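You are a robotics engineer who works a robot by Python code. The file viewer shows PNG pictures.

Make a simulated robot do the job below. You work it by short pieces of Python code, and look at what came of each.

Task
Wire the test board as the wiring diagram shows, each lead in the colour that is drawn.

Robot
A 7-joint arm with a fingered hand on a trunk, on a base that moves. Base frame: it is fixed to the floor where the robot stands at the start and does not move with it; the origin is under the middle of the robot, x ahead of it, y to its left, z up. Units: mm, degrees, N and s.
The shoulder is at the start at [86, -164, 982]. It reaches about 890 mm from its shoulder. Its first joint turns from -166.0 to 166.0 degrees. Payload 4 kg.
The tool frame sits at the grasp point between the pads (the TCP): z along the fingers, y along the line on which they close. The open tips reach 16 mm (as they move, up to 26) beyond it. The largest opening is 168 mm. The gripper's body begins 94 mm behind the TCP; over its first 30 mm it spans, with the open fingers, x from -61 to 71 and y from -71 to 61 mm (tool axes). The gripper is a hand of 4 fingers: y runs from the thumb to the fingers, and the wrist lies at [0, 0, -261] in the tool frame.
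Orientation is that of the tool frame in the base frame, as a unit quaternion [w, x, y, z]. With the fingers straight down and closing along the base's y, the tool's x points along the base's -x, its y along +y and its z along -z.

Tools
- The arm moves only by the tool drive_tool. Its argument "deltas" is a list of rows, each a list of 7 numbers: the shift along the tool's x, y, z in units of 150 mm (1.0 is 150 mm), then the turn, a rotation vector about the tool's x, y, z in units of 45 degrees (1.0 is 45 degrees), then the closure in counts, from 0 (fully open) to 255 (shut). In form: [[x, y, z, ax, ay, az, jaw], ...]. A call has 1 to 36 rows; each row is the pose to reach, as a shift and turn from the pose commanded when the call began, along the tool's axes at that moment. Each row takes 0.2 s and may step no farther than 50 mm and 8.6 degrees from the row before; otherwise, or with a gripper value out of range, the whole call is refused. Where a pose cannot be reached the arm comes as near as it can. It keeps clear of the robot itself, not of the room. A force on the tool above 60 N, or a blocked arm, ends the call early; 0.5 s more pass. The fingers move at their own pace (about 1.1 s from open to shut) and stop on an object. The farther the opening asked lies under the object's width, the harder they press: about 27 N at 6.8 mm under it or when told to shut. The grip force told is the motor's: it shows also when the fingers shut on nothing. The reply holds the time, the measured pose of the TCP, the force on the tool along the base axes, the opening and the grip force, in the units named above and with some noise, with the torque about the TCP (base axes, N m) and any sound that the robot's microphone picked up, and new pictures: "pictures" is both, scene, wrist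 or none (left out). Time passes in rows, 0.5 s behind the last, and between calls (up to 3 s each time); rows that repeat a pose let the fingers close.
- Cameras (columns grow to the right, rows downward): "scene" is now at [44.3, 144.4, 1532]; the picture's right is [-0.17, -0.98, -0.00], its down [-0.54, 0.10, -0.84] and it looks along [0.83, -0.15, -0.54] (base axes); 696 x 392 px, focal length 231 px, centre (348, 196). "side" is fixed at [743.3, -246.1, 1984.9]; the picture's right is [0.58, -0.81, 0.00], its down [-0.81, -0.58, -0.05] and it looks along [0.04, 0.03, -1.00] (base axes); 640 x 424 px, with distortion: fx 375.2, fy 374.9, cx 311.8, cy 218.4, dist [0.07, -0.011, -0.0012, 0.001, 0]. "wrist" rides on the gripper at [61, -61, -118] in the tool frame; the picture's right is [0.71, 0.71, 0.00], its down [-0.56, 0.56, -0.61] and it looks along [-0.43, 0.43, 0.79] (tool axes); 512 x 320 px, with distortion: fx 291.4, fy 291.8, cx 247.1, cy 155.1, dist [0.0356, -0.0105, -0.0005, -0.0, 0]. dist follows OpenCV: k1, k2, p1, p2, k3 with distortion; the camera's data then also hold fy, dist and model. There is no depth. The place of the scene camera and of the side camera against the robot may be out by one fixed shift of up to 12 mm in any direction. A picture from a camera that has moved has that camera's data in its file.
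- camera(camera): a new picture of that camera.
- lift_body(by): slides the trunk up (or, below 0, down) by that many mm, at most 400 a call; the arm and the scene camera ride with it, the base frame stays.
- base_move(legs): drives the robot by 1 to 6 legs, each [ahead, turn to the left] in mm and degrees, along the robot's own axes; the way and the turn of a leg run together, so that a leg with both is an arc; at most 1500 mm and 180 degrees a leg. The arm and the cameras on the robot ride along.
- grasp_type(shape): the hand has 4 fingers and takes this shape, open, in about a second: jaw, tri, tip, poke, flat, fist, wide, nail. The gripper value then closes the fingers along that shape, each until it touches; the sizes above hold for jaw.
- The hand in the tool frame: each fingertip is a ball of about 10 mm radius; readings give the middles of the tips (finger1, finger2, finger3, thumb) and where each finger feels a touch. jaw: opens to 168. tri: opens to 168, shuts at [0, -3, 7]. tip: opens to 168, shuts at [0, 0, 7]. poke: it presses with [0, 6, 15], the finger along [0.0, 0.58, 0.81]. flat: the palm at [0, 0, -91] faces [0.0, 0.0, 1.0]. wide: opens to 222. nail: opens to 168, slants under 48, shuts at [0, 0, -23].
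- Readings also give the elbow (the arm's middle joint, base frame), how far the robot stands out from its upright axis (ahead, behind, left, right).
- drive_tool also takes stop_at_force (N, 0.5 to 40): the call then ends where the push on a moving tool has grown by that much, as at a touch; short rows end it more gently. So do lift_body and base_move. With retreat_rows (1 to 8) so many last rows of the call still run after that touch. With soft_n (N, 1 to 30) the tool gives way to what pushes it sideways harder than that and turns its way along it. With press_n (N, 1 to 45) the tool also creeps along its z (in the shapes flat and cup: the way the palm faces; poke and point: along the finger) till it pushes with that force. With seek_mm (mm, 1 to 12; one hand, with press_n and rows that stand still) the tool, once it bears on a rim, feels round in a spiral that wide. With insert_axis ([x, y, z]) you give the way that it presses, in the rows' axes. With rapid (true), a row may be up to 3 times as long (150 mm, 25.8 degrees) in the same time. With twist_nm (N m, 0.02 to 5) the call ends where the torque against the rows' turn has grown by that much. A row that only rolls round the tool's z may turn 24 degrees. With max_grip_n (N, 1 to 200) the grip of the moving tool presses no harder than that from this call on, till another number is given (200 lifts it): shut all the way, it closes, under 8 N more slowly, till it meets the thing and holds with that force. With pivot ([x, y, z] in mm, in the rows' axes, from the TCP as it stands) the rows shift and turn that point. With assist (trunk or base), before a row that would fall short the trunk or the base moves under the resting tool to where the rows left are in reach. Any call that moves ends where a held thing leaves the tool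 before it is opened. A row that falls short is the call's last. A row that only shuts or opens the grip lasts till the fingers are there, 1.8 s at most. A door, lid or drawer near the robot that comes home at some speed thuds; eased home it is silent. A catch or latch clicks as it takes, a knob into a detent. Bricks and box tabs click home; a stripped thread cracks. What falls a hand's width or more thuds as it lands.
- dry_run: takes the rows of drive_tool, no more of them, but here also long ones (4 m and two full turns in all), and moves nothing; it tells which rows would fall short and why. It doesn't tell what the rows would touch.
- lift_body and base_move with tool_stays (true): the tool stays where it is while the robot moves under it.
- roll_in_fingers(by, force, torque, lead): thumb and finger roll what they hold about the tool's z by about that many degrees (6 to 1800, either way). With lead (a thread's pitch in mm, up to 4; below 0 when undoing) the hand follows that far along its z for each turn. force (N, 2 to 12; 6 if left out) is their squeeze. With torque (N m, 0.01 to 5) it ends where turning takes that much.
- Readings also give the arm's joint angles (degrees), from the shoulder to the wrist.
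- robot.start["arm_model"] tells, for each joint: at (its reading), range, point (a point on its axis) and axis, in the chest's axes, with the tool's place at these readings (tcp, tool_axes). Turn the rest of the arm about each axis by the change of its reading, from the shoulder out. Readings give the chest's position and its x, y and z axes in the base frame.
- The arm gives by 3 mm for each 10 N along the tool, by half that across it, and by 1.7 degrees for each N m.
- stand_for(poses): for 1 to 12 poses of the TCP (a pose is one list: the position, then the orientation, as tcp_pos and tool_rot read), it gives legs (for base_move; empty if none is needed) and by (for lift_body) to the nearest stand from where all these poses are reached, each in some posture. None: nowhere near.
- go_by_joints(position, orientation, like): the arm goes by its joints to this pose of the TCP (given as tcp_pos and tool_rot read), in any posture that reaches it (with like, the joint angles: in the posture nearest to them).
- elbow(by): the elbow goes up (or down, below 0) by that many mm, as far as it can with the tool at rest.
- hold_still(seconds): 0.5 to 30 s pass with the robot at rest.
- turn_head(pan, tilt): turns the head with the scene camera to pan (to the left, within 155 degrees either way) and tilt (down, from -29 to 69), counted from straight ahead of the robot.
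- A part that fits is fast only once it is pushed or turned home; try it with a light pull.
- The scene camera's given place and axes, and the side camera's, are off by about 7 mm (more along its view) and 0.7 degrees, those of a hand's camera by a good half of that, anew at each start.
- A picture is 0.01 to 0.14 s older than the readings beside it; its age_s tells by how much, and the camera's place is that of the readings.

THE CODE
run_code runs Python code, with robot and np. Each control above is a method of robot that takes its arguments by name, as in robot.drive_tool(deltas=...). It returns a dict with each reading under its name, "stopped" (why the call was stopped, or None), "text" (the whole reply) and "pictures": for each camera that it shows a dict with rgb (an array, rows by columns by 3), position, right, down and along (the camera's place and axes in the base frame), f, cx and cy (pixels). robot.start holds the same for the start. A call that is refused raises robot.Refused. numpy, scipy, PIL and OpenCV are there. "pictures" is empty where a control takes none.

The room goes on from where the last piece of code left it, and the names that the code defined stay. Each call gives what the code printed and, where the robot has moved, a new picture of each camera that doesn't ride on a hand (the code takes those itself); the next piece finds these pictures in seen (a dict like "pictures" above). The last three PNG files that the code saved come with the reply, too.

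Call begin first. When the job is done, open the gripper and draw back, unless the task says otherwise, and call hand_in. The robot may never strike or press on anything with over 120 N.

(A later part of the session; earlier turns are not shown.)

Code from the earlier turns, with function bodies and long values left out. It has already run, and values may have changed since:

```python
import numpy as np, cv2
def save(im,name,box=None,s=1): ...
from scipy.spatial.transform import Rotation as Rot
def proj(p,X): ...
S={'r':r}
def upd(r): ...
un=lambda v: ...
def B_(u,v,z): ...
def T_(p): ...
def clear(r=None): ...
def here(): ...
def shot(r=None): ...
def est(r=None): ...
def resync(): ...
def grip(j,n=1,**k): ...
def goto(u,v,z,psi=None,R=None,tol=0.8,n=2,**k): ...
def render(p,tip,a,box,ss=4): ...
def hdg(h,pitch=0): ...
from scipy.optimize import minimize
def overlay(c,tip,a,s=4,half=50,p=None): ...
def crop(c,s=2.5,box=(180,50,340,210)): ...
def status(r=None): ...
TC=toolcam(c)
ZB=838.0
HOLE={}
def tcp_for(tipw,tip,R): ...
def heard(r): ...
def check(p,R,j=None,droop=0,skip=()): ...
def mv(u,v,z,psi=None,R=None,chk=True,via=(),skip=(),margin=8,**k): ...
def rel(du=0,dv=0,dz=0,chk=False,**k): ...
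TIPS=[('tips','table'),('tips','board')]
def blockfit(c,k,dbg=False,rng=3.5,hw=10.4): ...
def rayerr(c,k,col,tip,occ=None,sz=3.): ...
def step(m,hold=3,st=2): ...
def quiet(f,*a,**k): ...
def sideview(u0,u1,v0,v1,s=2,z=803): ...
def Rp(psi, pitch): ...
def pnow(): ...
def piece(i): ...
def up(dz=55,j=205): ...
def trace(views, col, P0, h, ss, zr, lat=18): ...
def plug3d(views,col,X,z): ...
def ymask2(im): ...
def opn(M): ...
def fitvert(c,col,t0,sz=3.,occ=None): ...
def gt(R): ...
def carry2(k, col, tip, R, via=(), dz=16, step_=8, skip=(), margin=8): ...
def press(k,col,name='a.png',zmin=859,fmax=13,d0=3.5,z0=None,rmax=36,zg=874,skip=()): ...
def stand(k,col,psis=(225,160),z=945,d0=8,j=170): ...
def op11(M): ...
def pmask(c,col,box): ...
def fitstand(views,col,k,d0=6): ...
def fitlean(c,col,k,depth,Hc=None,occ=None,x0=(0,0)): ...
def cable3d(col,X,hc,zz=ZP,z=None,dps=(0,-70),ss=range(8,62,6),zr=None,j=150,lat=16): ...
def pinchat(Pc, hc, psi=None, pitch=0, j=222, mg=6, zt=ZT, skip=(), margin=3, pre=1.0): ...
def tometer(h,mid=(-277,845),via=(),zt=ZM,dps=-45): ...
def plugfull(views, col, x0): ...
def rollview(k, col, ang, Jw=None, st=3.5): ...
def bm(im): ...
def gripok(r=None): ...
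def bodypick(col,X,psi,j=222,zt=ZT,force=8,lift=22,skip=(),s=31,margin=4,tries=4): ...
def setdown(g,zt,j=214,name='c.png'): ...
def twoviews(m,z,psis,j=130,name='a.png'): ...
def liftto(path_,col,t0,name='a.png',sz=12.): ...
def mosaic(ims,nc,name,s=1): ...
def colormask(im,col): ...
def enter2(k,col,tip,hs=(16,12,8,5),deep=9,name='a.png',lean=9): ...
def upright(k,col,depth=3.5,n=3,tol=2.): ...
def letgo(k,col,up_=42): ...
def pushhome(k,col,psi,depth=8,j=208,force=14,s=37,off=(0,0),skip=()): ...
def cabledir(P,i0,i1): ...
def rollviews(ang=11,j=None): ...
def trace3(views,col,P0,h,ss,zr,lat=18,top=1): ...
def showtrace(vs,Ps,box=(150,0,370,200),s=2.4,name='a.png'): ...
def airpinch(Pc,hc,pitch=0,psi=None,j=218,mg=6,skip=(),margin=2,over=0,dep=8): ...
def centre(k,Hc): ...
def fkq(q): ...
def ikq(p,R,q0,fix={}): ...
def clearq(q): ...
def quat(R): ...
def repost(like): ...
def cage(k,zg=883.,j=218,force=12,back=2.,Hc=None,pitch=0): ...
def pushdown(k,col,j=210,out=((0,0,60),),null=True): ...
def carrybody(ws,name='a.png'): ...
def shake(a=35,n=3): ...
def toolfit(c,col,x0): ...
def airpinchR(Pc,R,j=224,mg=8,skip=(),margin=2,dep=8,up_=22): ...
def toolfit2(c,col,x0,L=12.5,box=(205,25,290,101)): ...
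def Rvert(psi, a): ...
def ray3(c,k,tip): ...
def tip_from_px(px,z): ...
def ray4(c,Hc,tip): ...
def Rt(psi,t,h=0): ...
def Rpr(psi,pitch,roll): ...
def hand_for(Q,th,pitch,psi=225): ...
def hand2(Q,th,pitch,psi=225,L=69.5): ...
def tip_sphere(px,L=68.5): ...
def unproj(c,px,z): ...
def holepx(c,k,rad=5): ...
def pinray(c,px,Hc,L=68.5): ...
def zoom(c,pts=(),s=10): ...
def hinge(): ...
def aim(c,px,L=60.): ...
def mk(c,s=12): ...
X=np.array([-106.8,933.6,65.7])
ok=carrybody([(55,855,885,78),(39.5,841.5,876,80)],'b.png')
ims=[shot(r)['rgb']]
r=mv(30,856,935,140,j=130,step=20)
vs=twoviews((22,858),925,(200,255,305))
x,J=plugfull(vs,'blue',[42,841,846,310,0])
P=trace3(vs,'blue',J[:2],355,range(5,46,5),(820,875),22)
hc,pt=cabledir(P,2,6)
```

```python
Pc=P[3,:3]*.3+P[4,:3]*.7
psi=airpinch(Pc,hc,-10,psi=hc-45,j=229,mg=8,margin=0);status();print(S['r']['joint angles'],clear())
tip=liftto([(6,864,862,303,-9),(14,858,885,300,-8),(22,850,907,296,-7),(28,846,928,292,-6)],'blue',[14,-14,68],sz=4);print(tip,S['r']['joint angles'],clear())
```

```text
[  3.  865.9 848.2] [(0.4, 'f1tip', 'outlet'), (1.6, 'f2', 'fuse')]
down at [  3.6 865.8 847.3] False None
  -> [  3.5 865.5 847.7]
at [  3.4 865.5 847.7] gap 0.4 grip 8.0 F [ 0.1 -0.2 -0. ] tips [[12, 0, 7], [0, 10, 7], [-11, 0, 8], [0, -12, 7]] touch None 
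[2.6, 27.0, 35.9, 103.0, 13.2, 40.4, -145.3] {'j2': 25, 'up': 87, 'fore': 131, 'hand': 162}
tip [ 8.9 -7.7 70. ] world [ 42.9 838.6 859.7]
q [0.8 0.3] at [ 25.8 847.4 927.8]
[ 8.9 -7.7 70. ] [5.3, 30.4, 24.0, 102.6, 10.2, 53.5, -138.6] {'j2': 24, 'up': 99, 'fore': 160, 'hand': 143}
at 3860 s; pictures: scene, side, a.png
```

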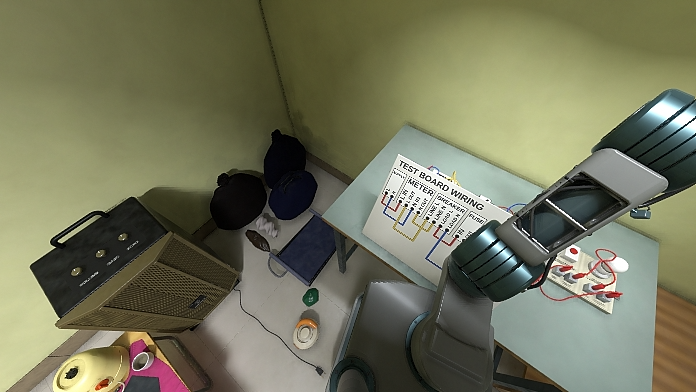

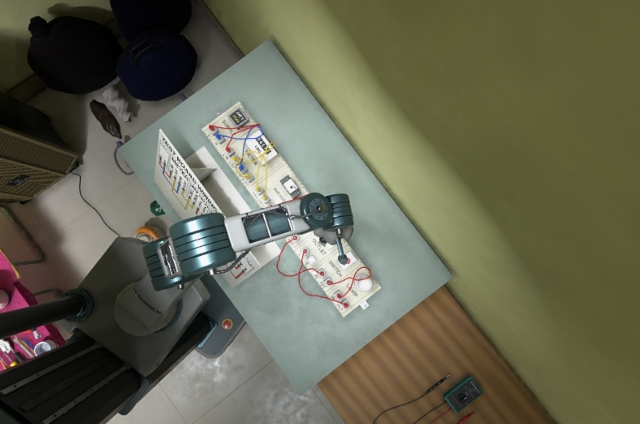

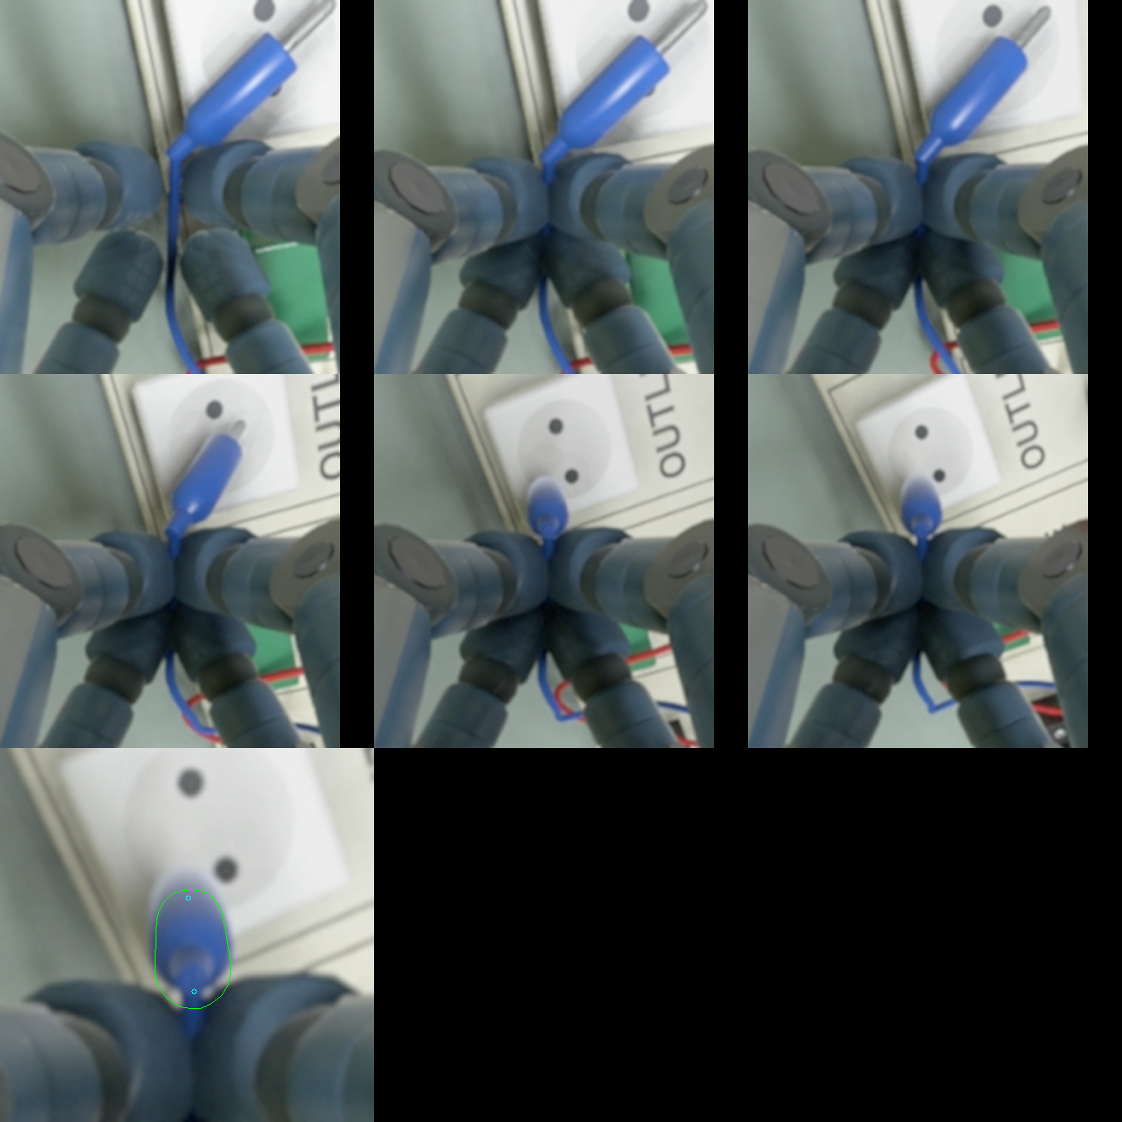

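```python
for ps in (237,300):
    R=Rp(ps,-6);print(ps,check(B_(*tcp_for(HOLE[14]+[0,0,-5],tip,R)),R,255)[:2],check(B_(66,747,881),Rp(ps,0),218)[:2],check(B_(66,747,868),Rp(ps,0),212)[:2])
tip=carry2(14,'blue',np.array([10.5,-9.3,69.]),Rp(237,-6),via=[(45,830,965,Rp(270,-6)),(60,785,965,Rp(240,-6))],margin=4,dz=24)
c=S['c'];print(S['r']['joint angles'],clear());out=rayerr(c,14,'blue',tip,sz=.5)
mosaic([crop(c,6,(205,20,295,120)),cv2.resize(out[4],(600,600))],2,'a.png');save(c['rgb'],'b.png',s=2)
```

```text
237 [(16.4, 'f1tip', 'plug13'), (32.5, 'thumb', 'plug15')] [(2.4, 'f2', 'plug13'), (14.9, 'thumb', 'plug15')] [(1.7, 'f2', 'plug13'), (11.7, 'thumb', 'plug15')]
300 [(1.6, 'f2tip', 'plug13'), (38.7, 'f2', 'plug12')] [(0.4, 'f2', 'plug13'), (13.2, 'thumb', 'plug15')] [(-0.5, 'f2', 'plug13'), (9.0, 'thumb', 'plug15')]
  via [ 45 830 965] tip [ 9.4 -8.1 69.1] [0.8 0.2]
  via [ 60 785 965] tip [ 9.1 -8.4 69. ] [0.9 0.3]
  via [ 63. 766. 929.] tip [ 9.3 -8.2 69. ] [0.9 0.3]
[1.1, 48.2, 19.0, 109.7, 7.5, 55.4, -95.2] {'j2': 26, 'up': 102, 'fore': 137, 'hand': 85}
  tip [ 9.3 -8.2 69. ] height 25.2 ray err [ 4.8 -7.1] block [0.8 0.2] 0.21
at 3868 s; pictures: scene, side, a.png, b.png
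```

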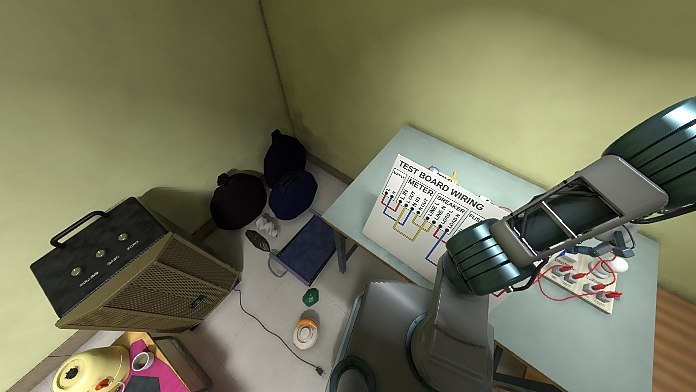

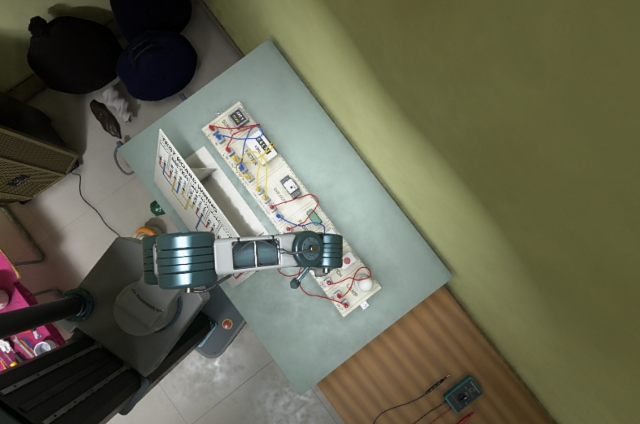

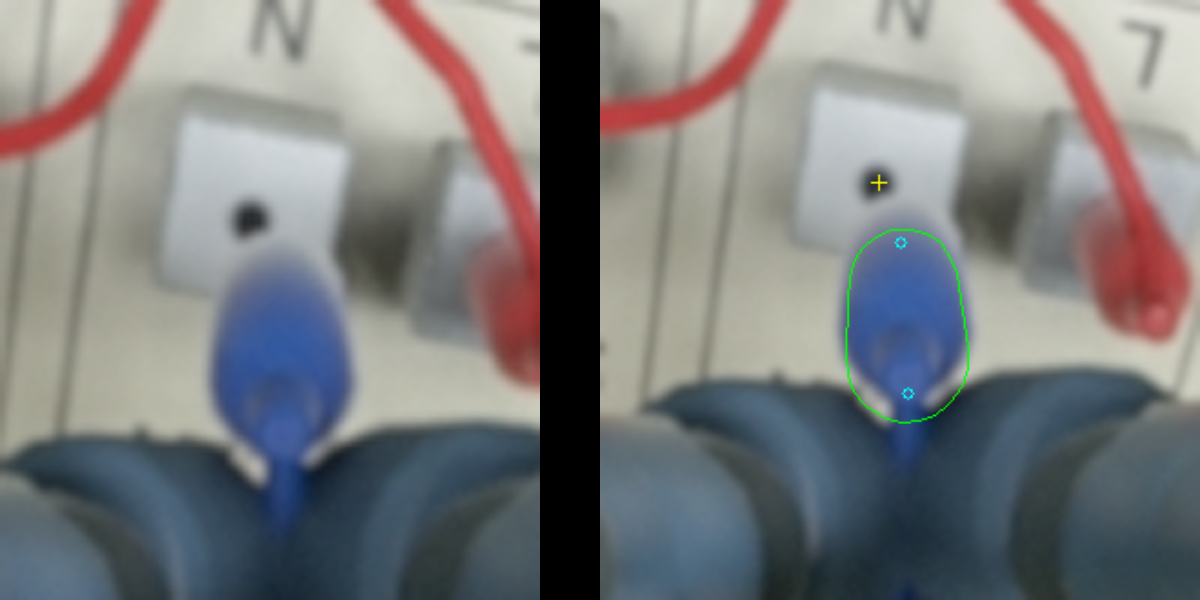

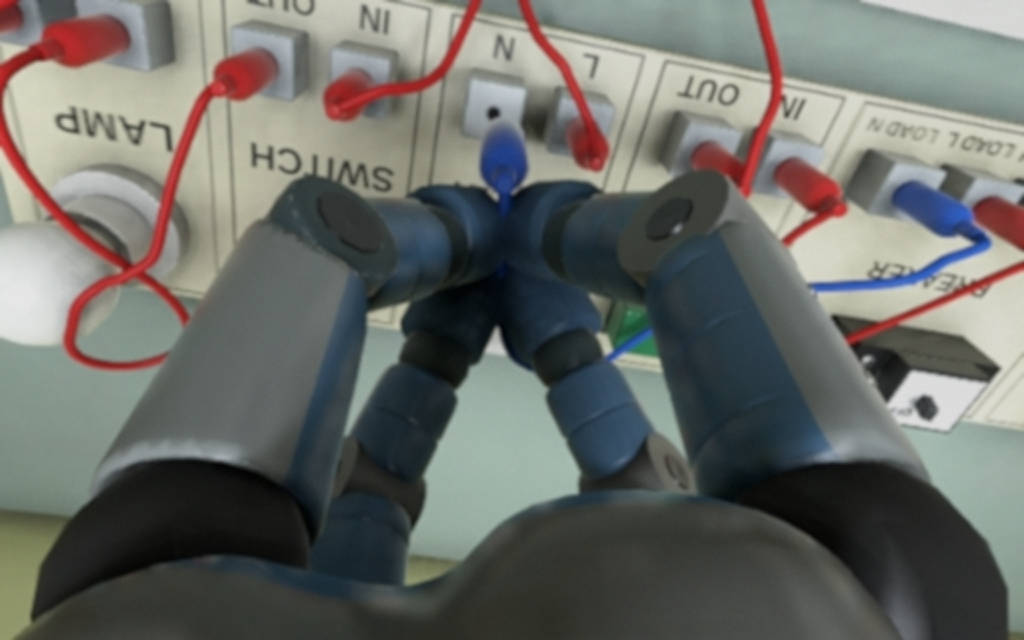

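```python
def fitv2(c,t0,sz=.5):
    g=gt(c['tR']);uv=proj(TC,t0-30*g)[0].astype(int);box=(uv[0]-30,uv[1]-30,uv[0]+30,uv[1]+34)
    f=c['rgb'].astype(np.float32)[box[1]:box[3],box[0]:box[2]]+6
    M=np.clip(((f[...,2]-f[...,1])/f.sum(2)-.02)/.05,0,1)*np.clip((f[...,2]-60)/25,0,1)
    yt=proj(TC,t0-15*g)[0][1]-box[1]+5;W=np.clip((np.arange(M.shape[0])-yt)/3,0,1)[:,None]*np.ones_like(M)
    jx,jy=proj(TC,t0-57*g)[0]-box[:2];Y,X_=np.mgrid[:M.shape[0],:M.shape[1]];W=W*~((abs(X_-jx)<6.5)&(Y>jy-1))*(Y<jy+7)
    def fn(x): return (W*(M-render(TC,x,g,box))**2).sum()/10+((x[2]-t0[2])/sz)**2*.5
    r=minimize(fn,t0,method='Nelder-Mead',options=dict(initial_simplex=t0+np.vstack([np.zeros(3),np.diag([2,2,2])]),xatol=.05,fatol=.01));return r.x,g,r.fun
for z in (69,65,61):
    t0=TC['position']+(np.array([11.3,-10.2,69])-TC['position'])*(z+118)/187;print(z,fitv2(c,t0)[::2])
t2,g,q=fitv2(c,np.array([11.3,-10.2,69]),4.);print(t2,q,t2-57*g)
mosaic([overlay(c,t2,g,8,35,p=TC),crop(c,8,(217,40,287,110))],2,'a.png')
```

```text
69 (array([ 11.2, -10.4,  69. ]), np.float64(11.577520200233536))
65 (array([ 12.6, -12. ,  64.9]), np.float64(13.390988288902081))
61 (array([ 14. , -13.5,  60.8]), np.float64(15.348539439439506))
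[ 11.3 -10.7  68.3] 11.553730280925421 [ 15.6 -15.   11.6]
at 3868 s; pictures: a.png
```

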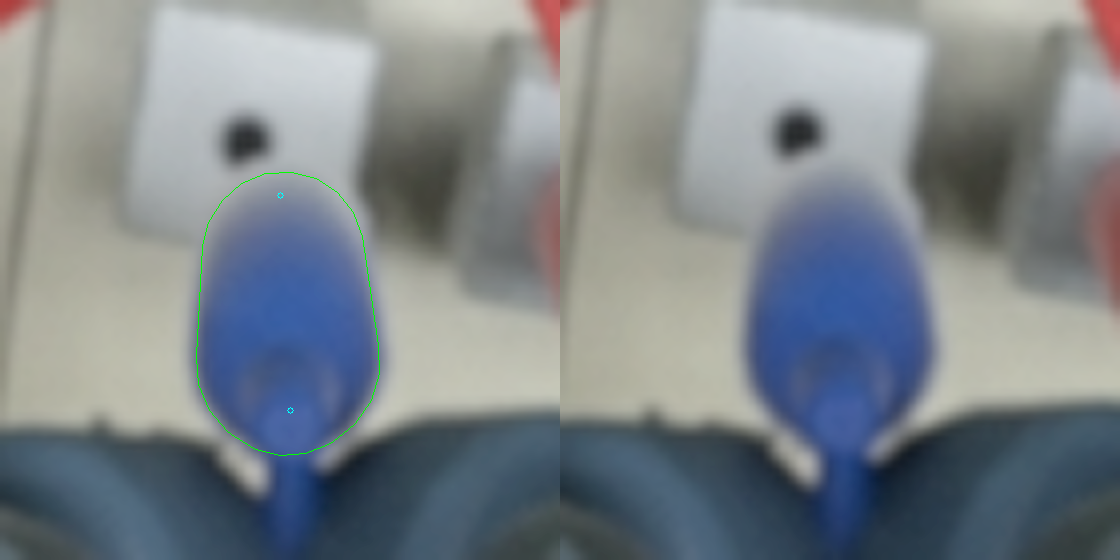

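```python
OFF=np.array([1.,-1.,0]);tf=t2.copy();tf[2]=68.5
def meas14(c):
    global tf
    tf_,g,q=fitv2(c,np.r_[tf[:2],68.5]);tp=tf_+OFF;w=T_(c['tp']+c['tR']@tp);d=un(w-T_(c['tp']+c['tR']@TC['position']));d=d/-d[2]
    Hb=blockfit(c,14)[0];e=Hb-(w+d*(w[2]-ZB-1))[:2];print('tip',tf_,'q %.1f'%q,'h %.1f'%(w[2]-ZB),'err',e,'block',Hb);tf=tf_
    im=crop(c,6,(217,35,287,110))
    for q_,cl in ((proj(TC,tp)[0],(0,255,255)),(proj(c,B_(*Hb,ZB))[0],(255,0,0))): cv2.drawMarker(im,tuple(map(int,(q_-[217,35]+.5)*6)),cl,cv2.MARKER_CROSS,9,1)
    return e,d,w[2]-ZB,im
print(unproj(c,holepx(c,14)[0],ZB));e,d,hh,im=meas14(c);ims=[im]
for tgt in (17,12,8):
    for rep in range(3):
        c=step(np.r_[.75*e,0]+d*max(hh-tgt,0),4,2.);e,d,hh,im=meas14(c)
        if np.hypot(*e)<1.: break
    ims.append(im)
mosaic(ims,4,'a.png')
```

```text
[ 67.5 747.4]
tip [ 11.4 -10.7  68.5] q 11.5 h 26.2 err [ 3.5 -2.5] block [ 67.1 747.2]
tip [ 11.4 -10.7  68.5] q 10.9 h 16.8 err [1.  0.2] block [ 67.3 746.4]
tip [ 11.4 -10.7  68.5] q 9.8 h 11.1 err [0.1 0.9] block [ 66.7 746.6]
tip [ 11.4 -10.7  68.5] q 14.5 h 8.6 err [-0.1 -0.2] block [ 67.3 746.8]
at 3873 s; pictures: scene, side, a.png
```

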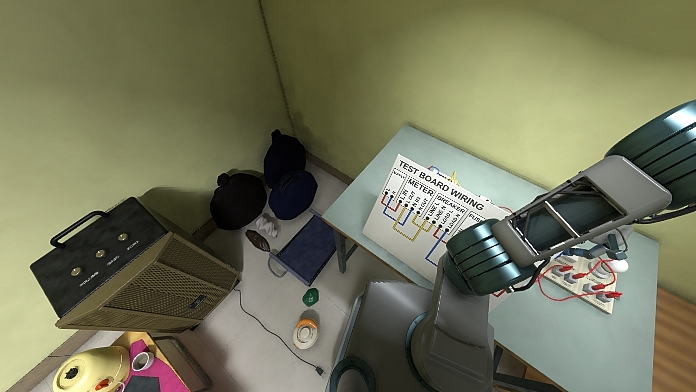

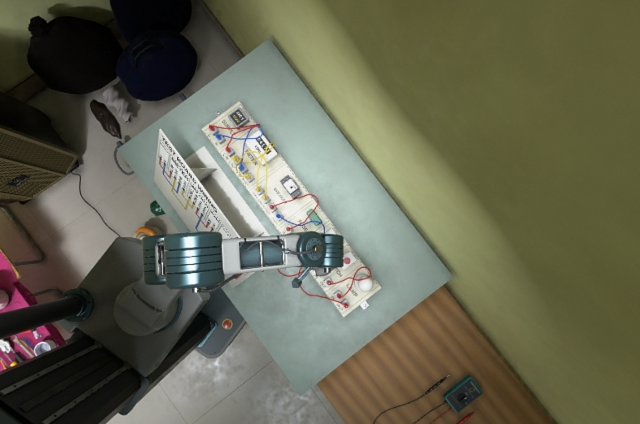

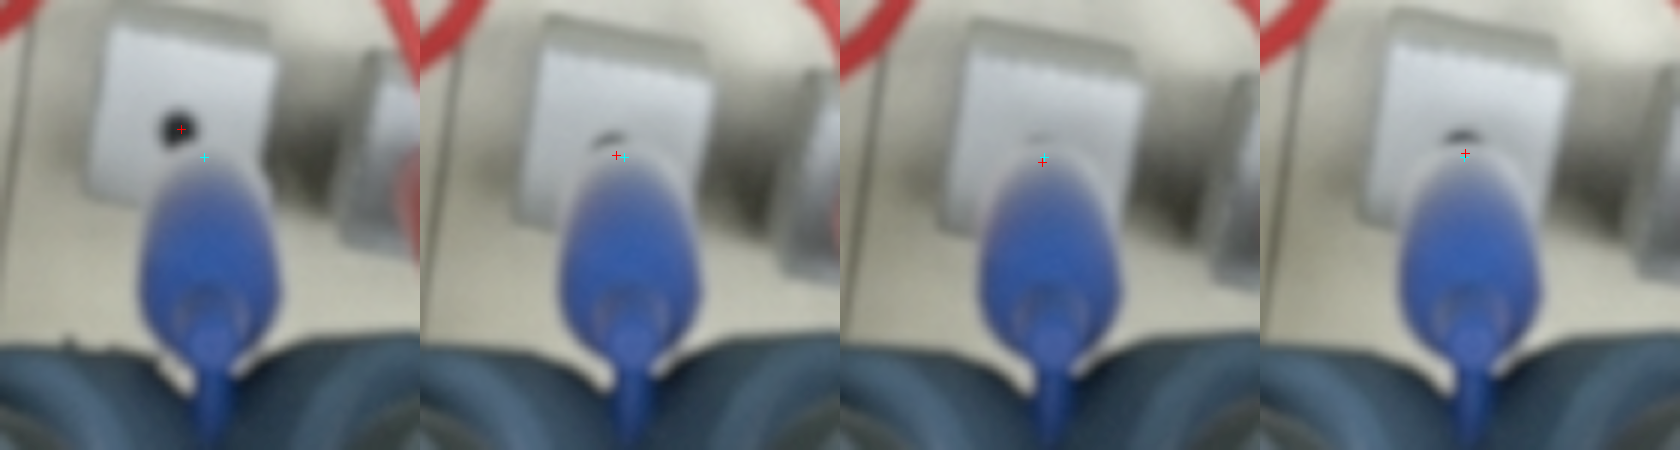

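```python
ims=[];print(d)
for rep in range(2):
    c=step(np.r_[.7*e,0]+d*max(hh-4.5,0),4,1.5);e,d,hh,im=meas14(c)
    if np.hypot(*e)<.8: break
ims.append(im)
c=step(np.r_[.5*e,0]+d*(hh+1.5),3,1.5);e,_,hh,im=meas14(c);ims.append(im);print(T_(S['r']['mean force']))
c=step([0,.3,-4.5],3,1.5);e,_,hh,im=meas14(c);ims.append(im);print(T_(S['r']['mean force']))
c=step(-T_(hdg(pnow()+45))*7,3);ims.append(crop(c,6,(217,30,287,105)));print(est(),T_(S['r']['mean force']));Hb=blockfit(c,14)[0];print(fitlean(c,'blue',14,4,Hc=Hb)[0])
mosaic(ims,4,'a.png')
```

```text
[-0.1  0.2 -1. ]
tip [ 11.4 -10.7  68.5] q 12.0 h 3.6 err [ 0.6 -1.3] block [ 67.1 746.6]
tip [ 11.4 -10.7  68.5] q 13.0 h 2.8 err [ 0.1 -0.3] block [ 67.3 746.4]
tip [ 11.5 -10.7  68.5] q 9.2 h -0.4 err [-0.   0.6] block [ 67.1 746.8]
[-0.2 -0.2  0.3]
tip [ 11.5 -10.7  68.5] q 11.0 h -5.7 err [-0.4  1.5] block [ 67.1 746.4]
[ 0.1 -0.   0.2]
[ 61.5 777.2 899.6] [0.3 0.3 0. ]
[-14.6  60.4]
at 3880 s; pictures: scene, side, a.png
```

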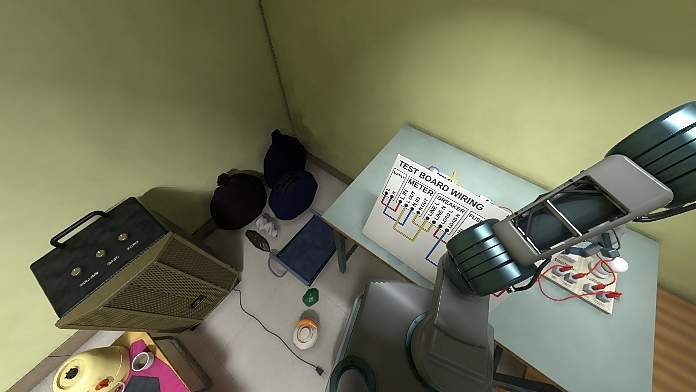

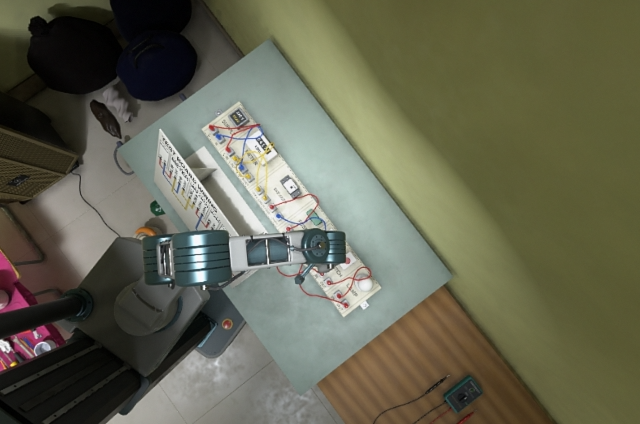

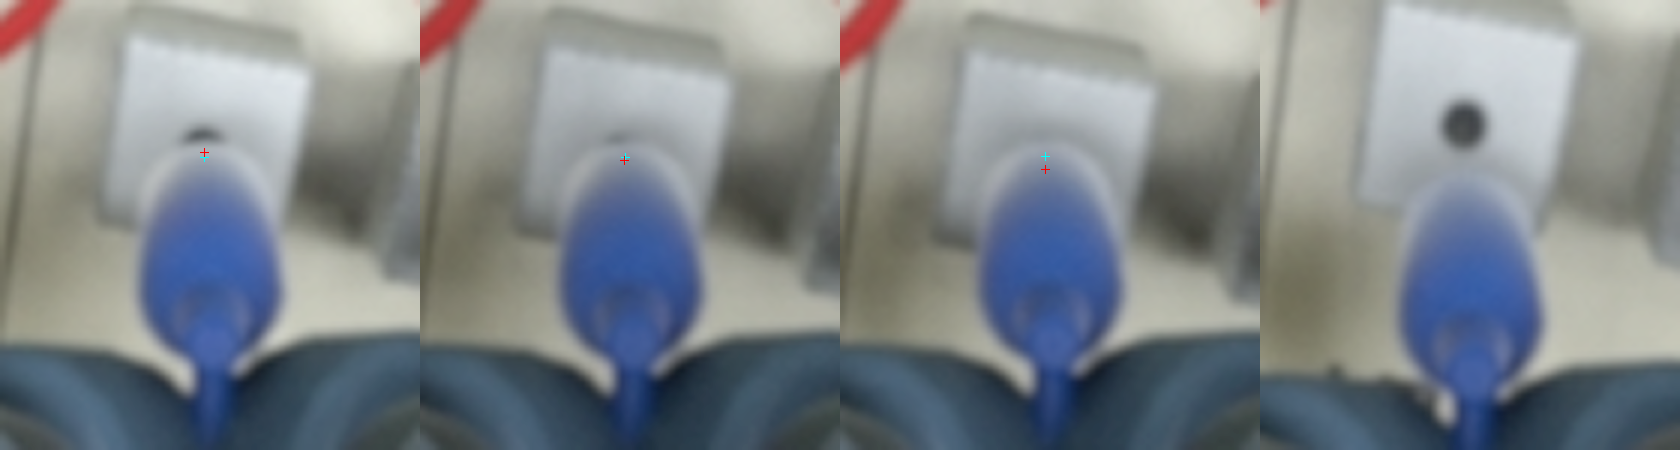

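```python
TZ=62.
tf=TC['position']+(tf-TC['position'])*(TZ+118)/186.5
def meas14(c):
    global tf
    tf_,g,q=fitv2(c,np.r_[tf[:2],TZ]);tp=tf_+OFF;w=T_(c['tp']+c['tR']@tp);d=un(w-T_(c['tp']+c['tR']@TC['position']));d=d/-d[2]
    Hb=blockfit(c,14)[0];e=Hb-(w+d*(w[2]-ZB-1))[:2];print('tip',tf_,'q %.1f'%q,'h %.1f'%(w[2]-ZB),'err',e,'block',Hb,'z',est()[2].round(1),'F',T_(S['r']['mean force'])[2].round(1));tf=tf_
    im=crop(c,6,(217,35,287,110))
    for q_,cl in ((proj(TC,tp)[0],(0,255,255)),(proj(c,B_(*Hb,ZB))[0],(255,0,0))): cv2.drawMarker(im,tuple(map(int,(q_-[217,35]+.5)*6)),cl,cv2.MARKER_CROSS,9,1)
    return e,d,w[2]-ZB,im
c=step([0,0,3],2);e,d,hh,im=meas14(c);ims=[]
for rep in range(4):
    c=step(np.r_[.8*e,0],4,1.5);e,d,hh,im=meas14(c)
    if np.hypot(*e)<.6: break
ims.append(im)
for i in range(3):
    c=step(np.r_[.5*e*(i==0),0]+(d*4 if i==0 else np.array([-.1,.3,-1])*3.5),3,1.5);e,_,hh,im=meas14(c);ims.append(im)
    if T_(S['r']['mean force'])[2]>1.5: break
mosaic(ims,4,'a.png')
```

```text
tip [ 13.6 -13.   62. ] q 14.9 h 5.2 err [ 0.6 -5.4] block [ 67.7 746.4] z 902.4 F -0.5
tip [ 13.7 -13.2  62. ] q 10.9 h 5.2 err [-0.1 -0.9] block [ 67.1 746.2] z 902.5 F -0.2
tip [ 13.7 -13.2  62. ] q 11.1 h 5.0 err [-0.1 -0.9] block [ 66.7 745.8] z 902.1 F -0.1
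tip [ 13.7 -13.2  62. ] q 11.3 h 4.7 err [-0.   0.9] block [ 67.3 746.8] z 902.4 F -0.2
tip [ 13.7 -13.1  62. ] q 10.9 h 5.1 err [ 0.7 -0.2] block [ 67.1 746.8] z 902.6 F -0.3
tip [ 13.7 -13.1  62. ] q 11.8 h 1.1 err [ 0.5 -0.9] block [ 67.3 747.2] z 899.0 F -0.1
tip [ 13.8 -13.2  62. ] q 10.9 h -2.2 err [ 0.1 -0.6] block [ 67.3 746.6] z 895.2 F -0.2
tip [ 13.7 -13.4  62. ] q 11.2 h -6.5 err [ 0.3 -0.4] block [ 67.1 746.4] z 891.3 F 0.2
at 3889 s; pictures: scene, side, a.png
```

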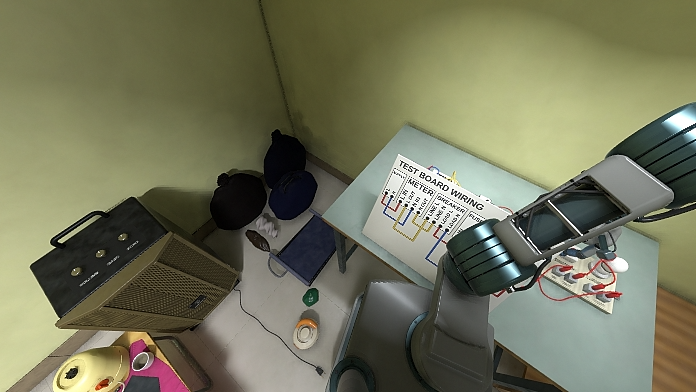

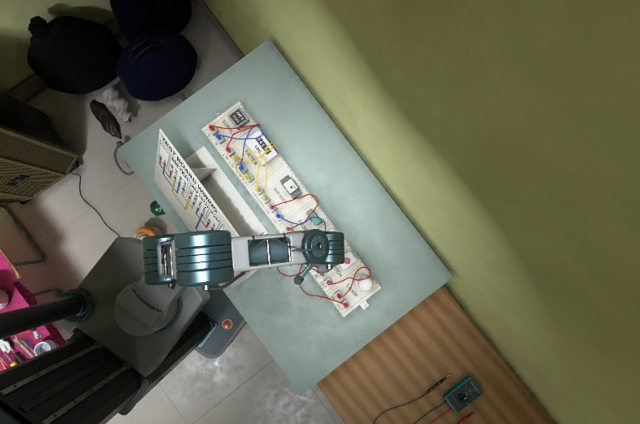

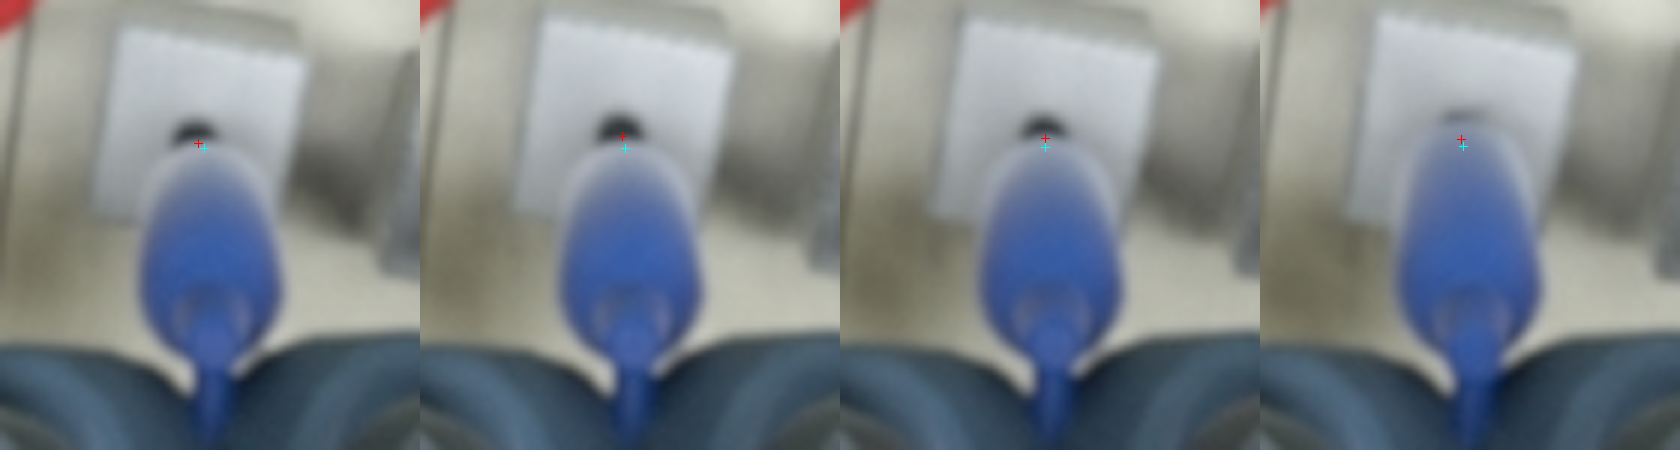

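```python
fw=T_(hdg(pnow()+45));ims=[]
c=step([0,0,-2],3,1.5);ims.append(crop(c,6,(217,25,287,110)));print(est(),T_(S['r']['mean force']))
c=step(-fw*7,3);ims.append(crop(c,6,(217,25,287,110)));print(est(),T_(S['r']['mean force']))
c=step(fw*9,3);ims.append(crop(c,6,(217,25,287,110)));print(est(),T_(S['r']['mean force']),blockfit(c,14)[0])
mosaic(ims,3,'a.png')
```

```text
[ 61.9 775.3 889.4] [-0.   0.1  0. ]
[ 58.8 781.6 888.2] [ 0.  -0.1  0.4]
[ 61.  773.2 888.4] [-0.   0.2  0.5] [ 67.8 746.4]
at 3894 s; pictures: scene, side, a.png
```

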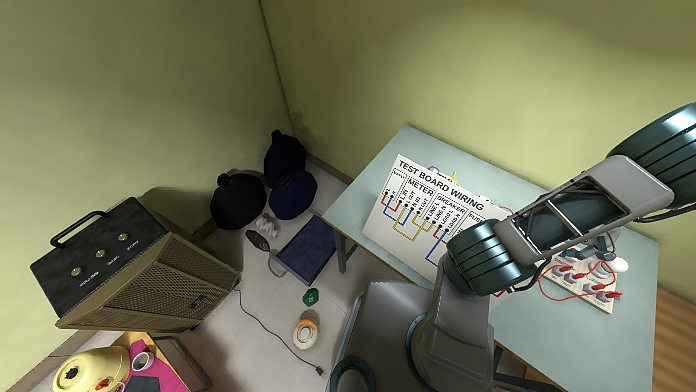

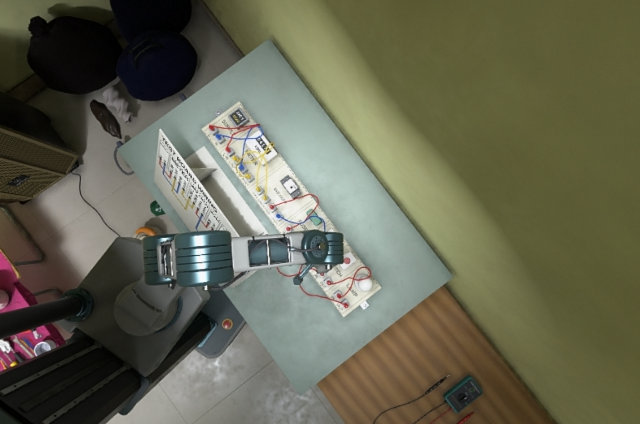

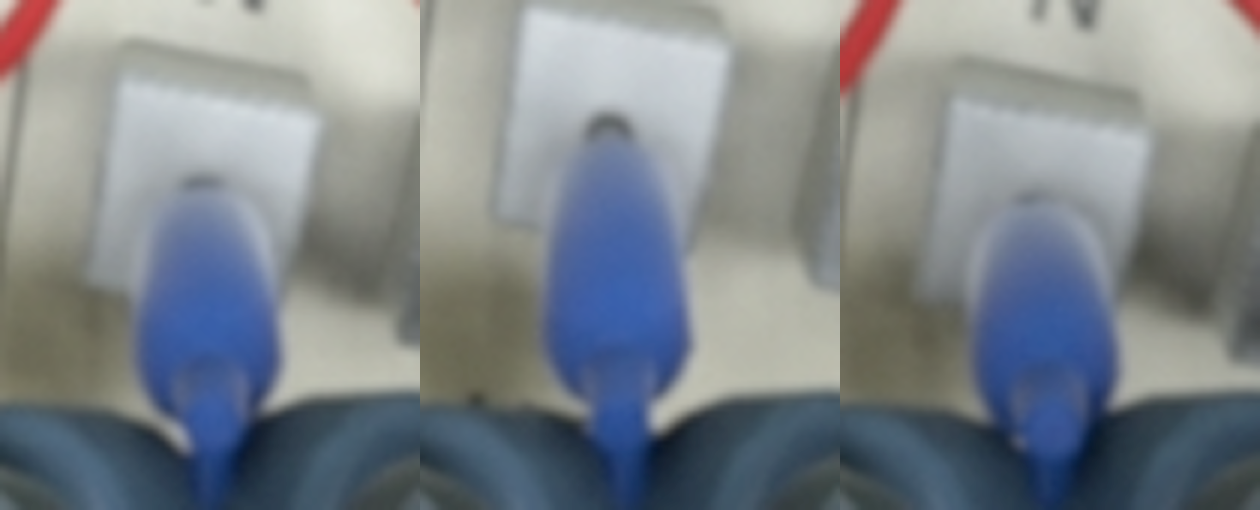

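```python
def cage3(k,Hc,psi,zg=881.,j=213,rise=7,force=12,go=True):
    p0=here().copy();h=np.r_[Hc,0]+np.r_[(here()-est())[:2],0];R0=S['cR'].copy();R1=Rp(psi,0);rv=Rot.from_matrix(R0.T@R1).as_rotvec();rows=[];dz=(here()-est())[2]
    for f,z,jj in [(0,p0[2]+1,j),(.3,p0[2]+rise,j),(.7,p0[2]+rise,j),(1,p0[2]+rise*.5,j+3),(1,zg+dz,j+5),(1,zg+dz,j+5)]+[(1,zg+dz,255)]*5:
        p=np.r_[p0[:2]+(h[:2]-p0[:2])*f,z];rows.append([*map(float,R0.T@(B_(*p)-B_(*p0))/150),*map(float,np.degrees(rv*f)/45),jj])
        if not go and jj<255: print(p,check(B_(*p),R0@Rot.from_rotvec(rv*f).as_matrix(),jj)[:2])
    if not go: return
    r=upd(robot.drive_tool(deltas=rows,max_grip_n=force,pictures='wrist'));S['j']=255
    if r['stopped']: print(r['stopped']);resync()
    else: S['cp']=B_(*p);S['cR']=R1
    status();print(heard(r));return shot(r)
c=step(fw*2.5,3);print(est(),T_(S['r']['mean force']));save(crop(c,6,(217,25,287,110)),'a.png')
cage3(14,np.array([67.,747.5]),228,go=False)
```

```text
[ 62.5 771.4 889.3] [-0.1 -0.2  0.3]
[ 63.9 770.8 890.3] [(4.2, 'f1tip', 'plug13'), (16.6, 'thumb', 'plug15')]
[ 65.3 763.7 896.3] [(6.7, 'f1tip', 'plug13'), (18.0, 'thumbtip', 'plug15')]
[ 67.1 754.1 896.3] [(8.9, 'f1tip', 'plug13'), (17.8, 'thumbtip', 'plug15')]
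[ 68.4 747.  892.8] [(9.2, 'f2tip', 'plug13'), (19.1, 'thumbtip', 'plug15')]
[ 68.4 747.  881. ] [(8.0, 'f2', 'plug13'), (16.9, 'thumb', 'plug15')]
[ 68.4 747.  881. ] [(8.0, 'f2', 'plug13'), (16.9, 'thumb', 'plug15')]
at 3895 s; pictures: scene, side, a.png
```

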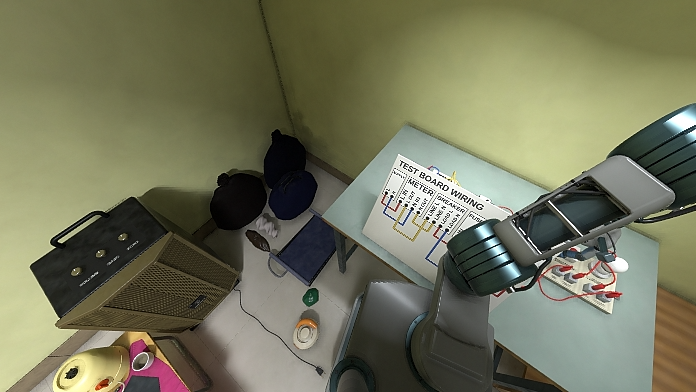

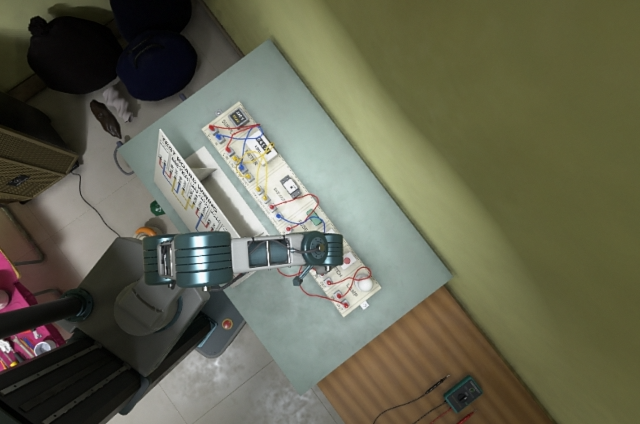

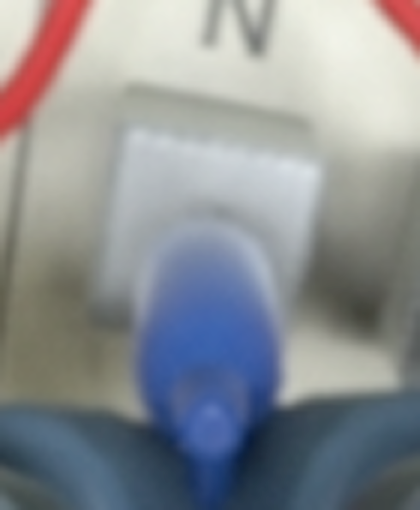

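```python
c=cage3(14,np.array([66.8,747.5]),228)
save(crop(c,4,(150,20,350,220)),'a.png');print(clear(),S['r']['joint angles'])
```

```text
at [ 66.8 747.9 879.9] gap 18.0 grip 12.3 F [-0.  -0.1 -0.1] tips [[13, 0, 4], [0, 12, 4], [-12, 0, 4], [0, -15, 4]] touch [[6.3, -0.8, 3.6], [-0.2, 4.6, 3.7], [-5.6, -0.5, 3.8], [-0.4, -6.5, 4.0]] 
[]
{'j2': 26, 'up': 102, 'fore': 89, 'hand': 62} [1.5, 55.4, 19.9, 120.2, 0.0, 40.0, -87.4]
at 3897 s; pictures: scene, side, a.png
```

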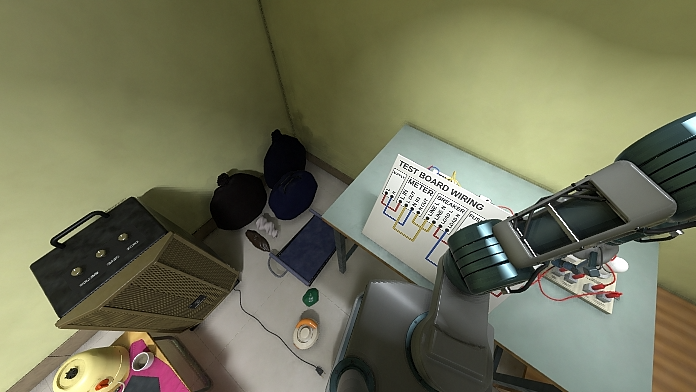

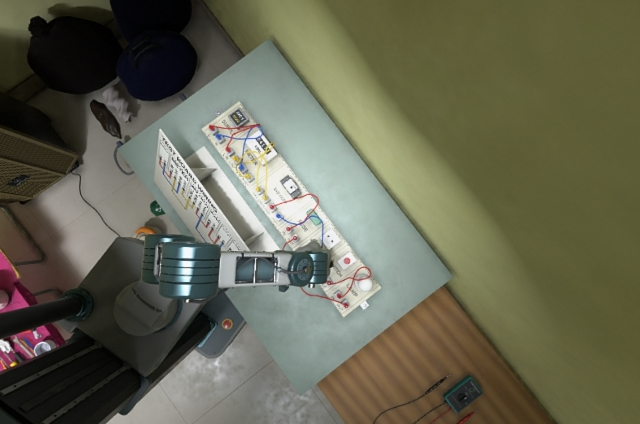

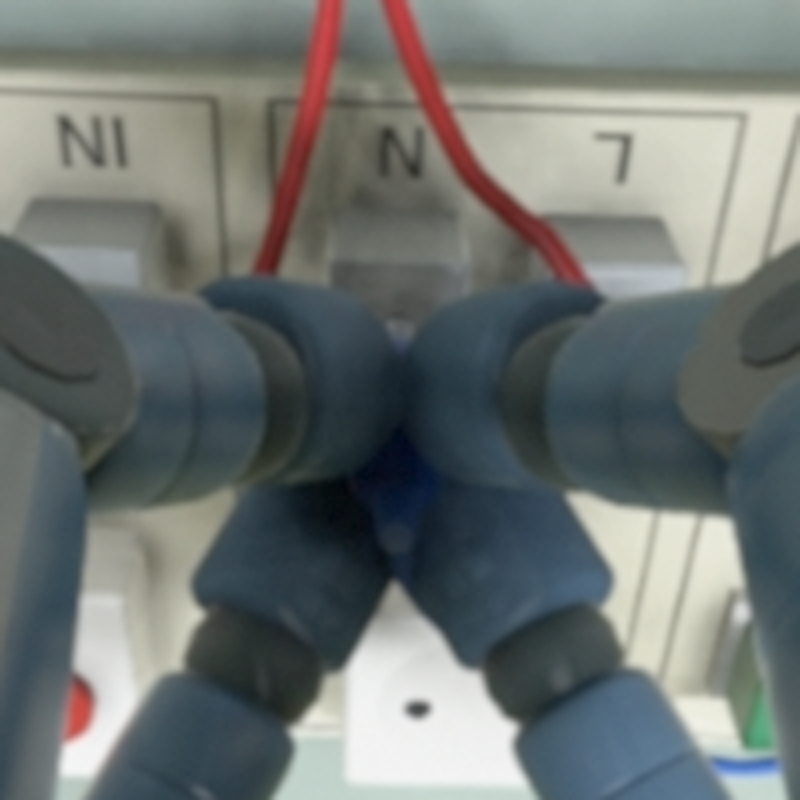

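```python
grip(255,2,max_grip_n=14);status()
ok=pushdown(14,'blue',j=212);print(ok,clear())
```

```text
at [ 66.9 747.9 879.9] gap 16.7 grip 14.3 F [ 0.2 -0.1 -0.2] tips [[13, 0, 4], [0, 12, 4], [-12, 0, 4], [0, -14, 5]] touch [[5.5, 0.0, 4.8], [-0.7, 6.0, 4.2], [-6.3, -0.6, 3.6], [-0.4, -6.7, 4.7]] 
z879 F0,-0,0.5 | z878 F1,-0,2.3 | z877 F0,-0,3.5 | z874 F1,-0,2.8 | z873 F0,-1,3.6 | z872 F0,-0,6.2 | z870 F-0,-1,9.1 | z868 F-0,-0,8.0 | z866 F0,0,8.6 SNAP | z865 F-0,-0,9.8 | z865 F-1,-1,15.6
up at [ 66.1 747.9 925.6] None
True {'j2': 24, 'up': 100, 'fore': 119, 'hand': 62}
at 3914 s; pictures: scene, side, c.png
```

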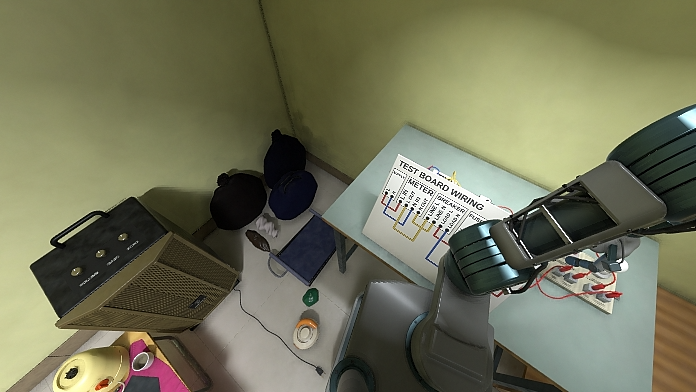

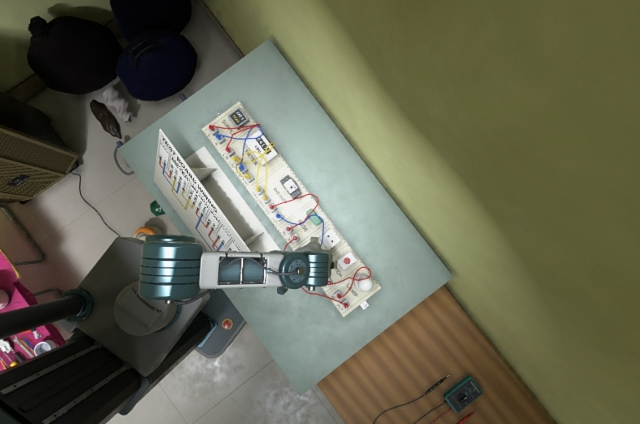

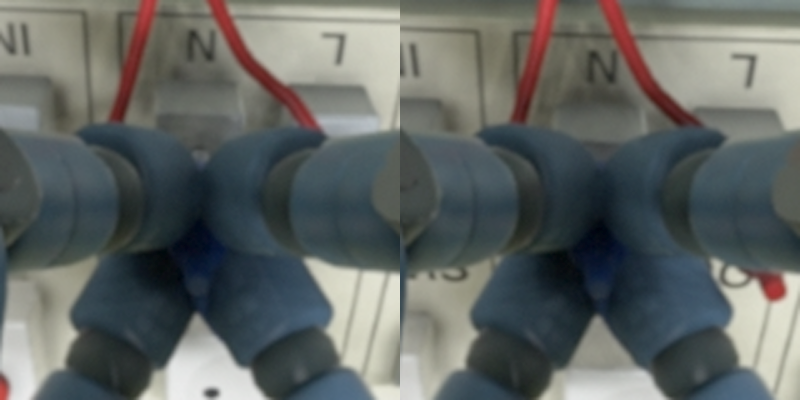

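```python
r=rel(dz=25,step=5,hold=1)
x=stand(14,'blue',psis=(228,290),z=952,d0=14)
r=mv(66,800,985,225,j=60,step=15);r=mv(100,850,985,135,j=60,step=15);r=mv(170,850,985,50,j=60,step=15,hold=2,pictures='wrist');c=shot(r);print(r['joint angles'],clear())
save(c['rgb'],'a.png',s=2)
```

```text
socket 14 lean at top u,v; depth; shift [ 3.6 -3.5 14.8  0.3  0.7] 5.8
[5.0, 52.6, 36.5, 70.0, 0.5, 73.3, 88.9] {'j2': 23, 'up': 92, 'fore': 168, 'hand': 207}
at 3926 s; pictures: scene, side, b.png, a.png
```

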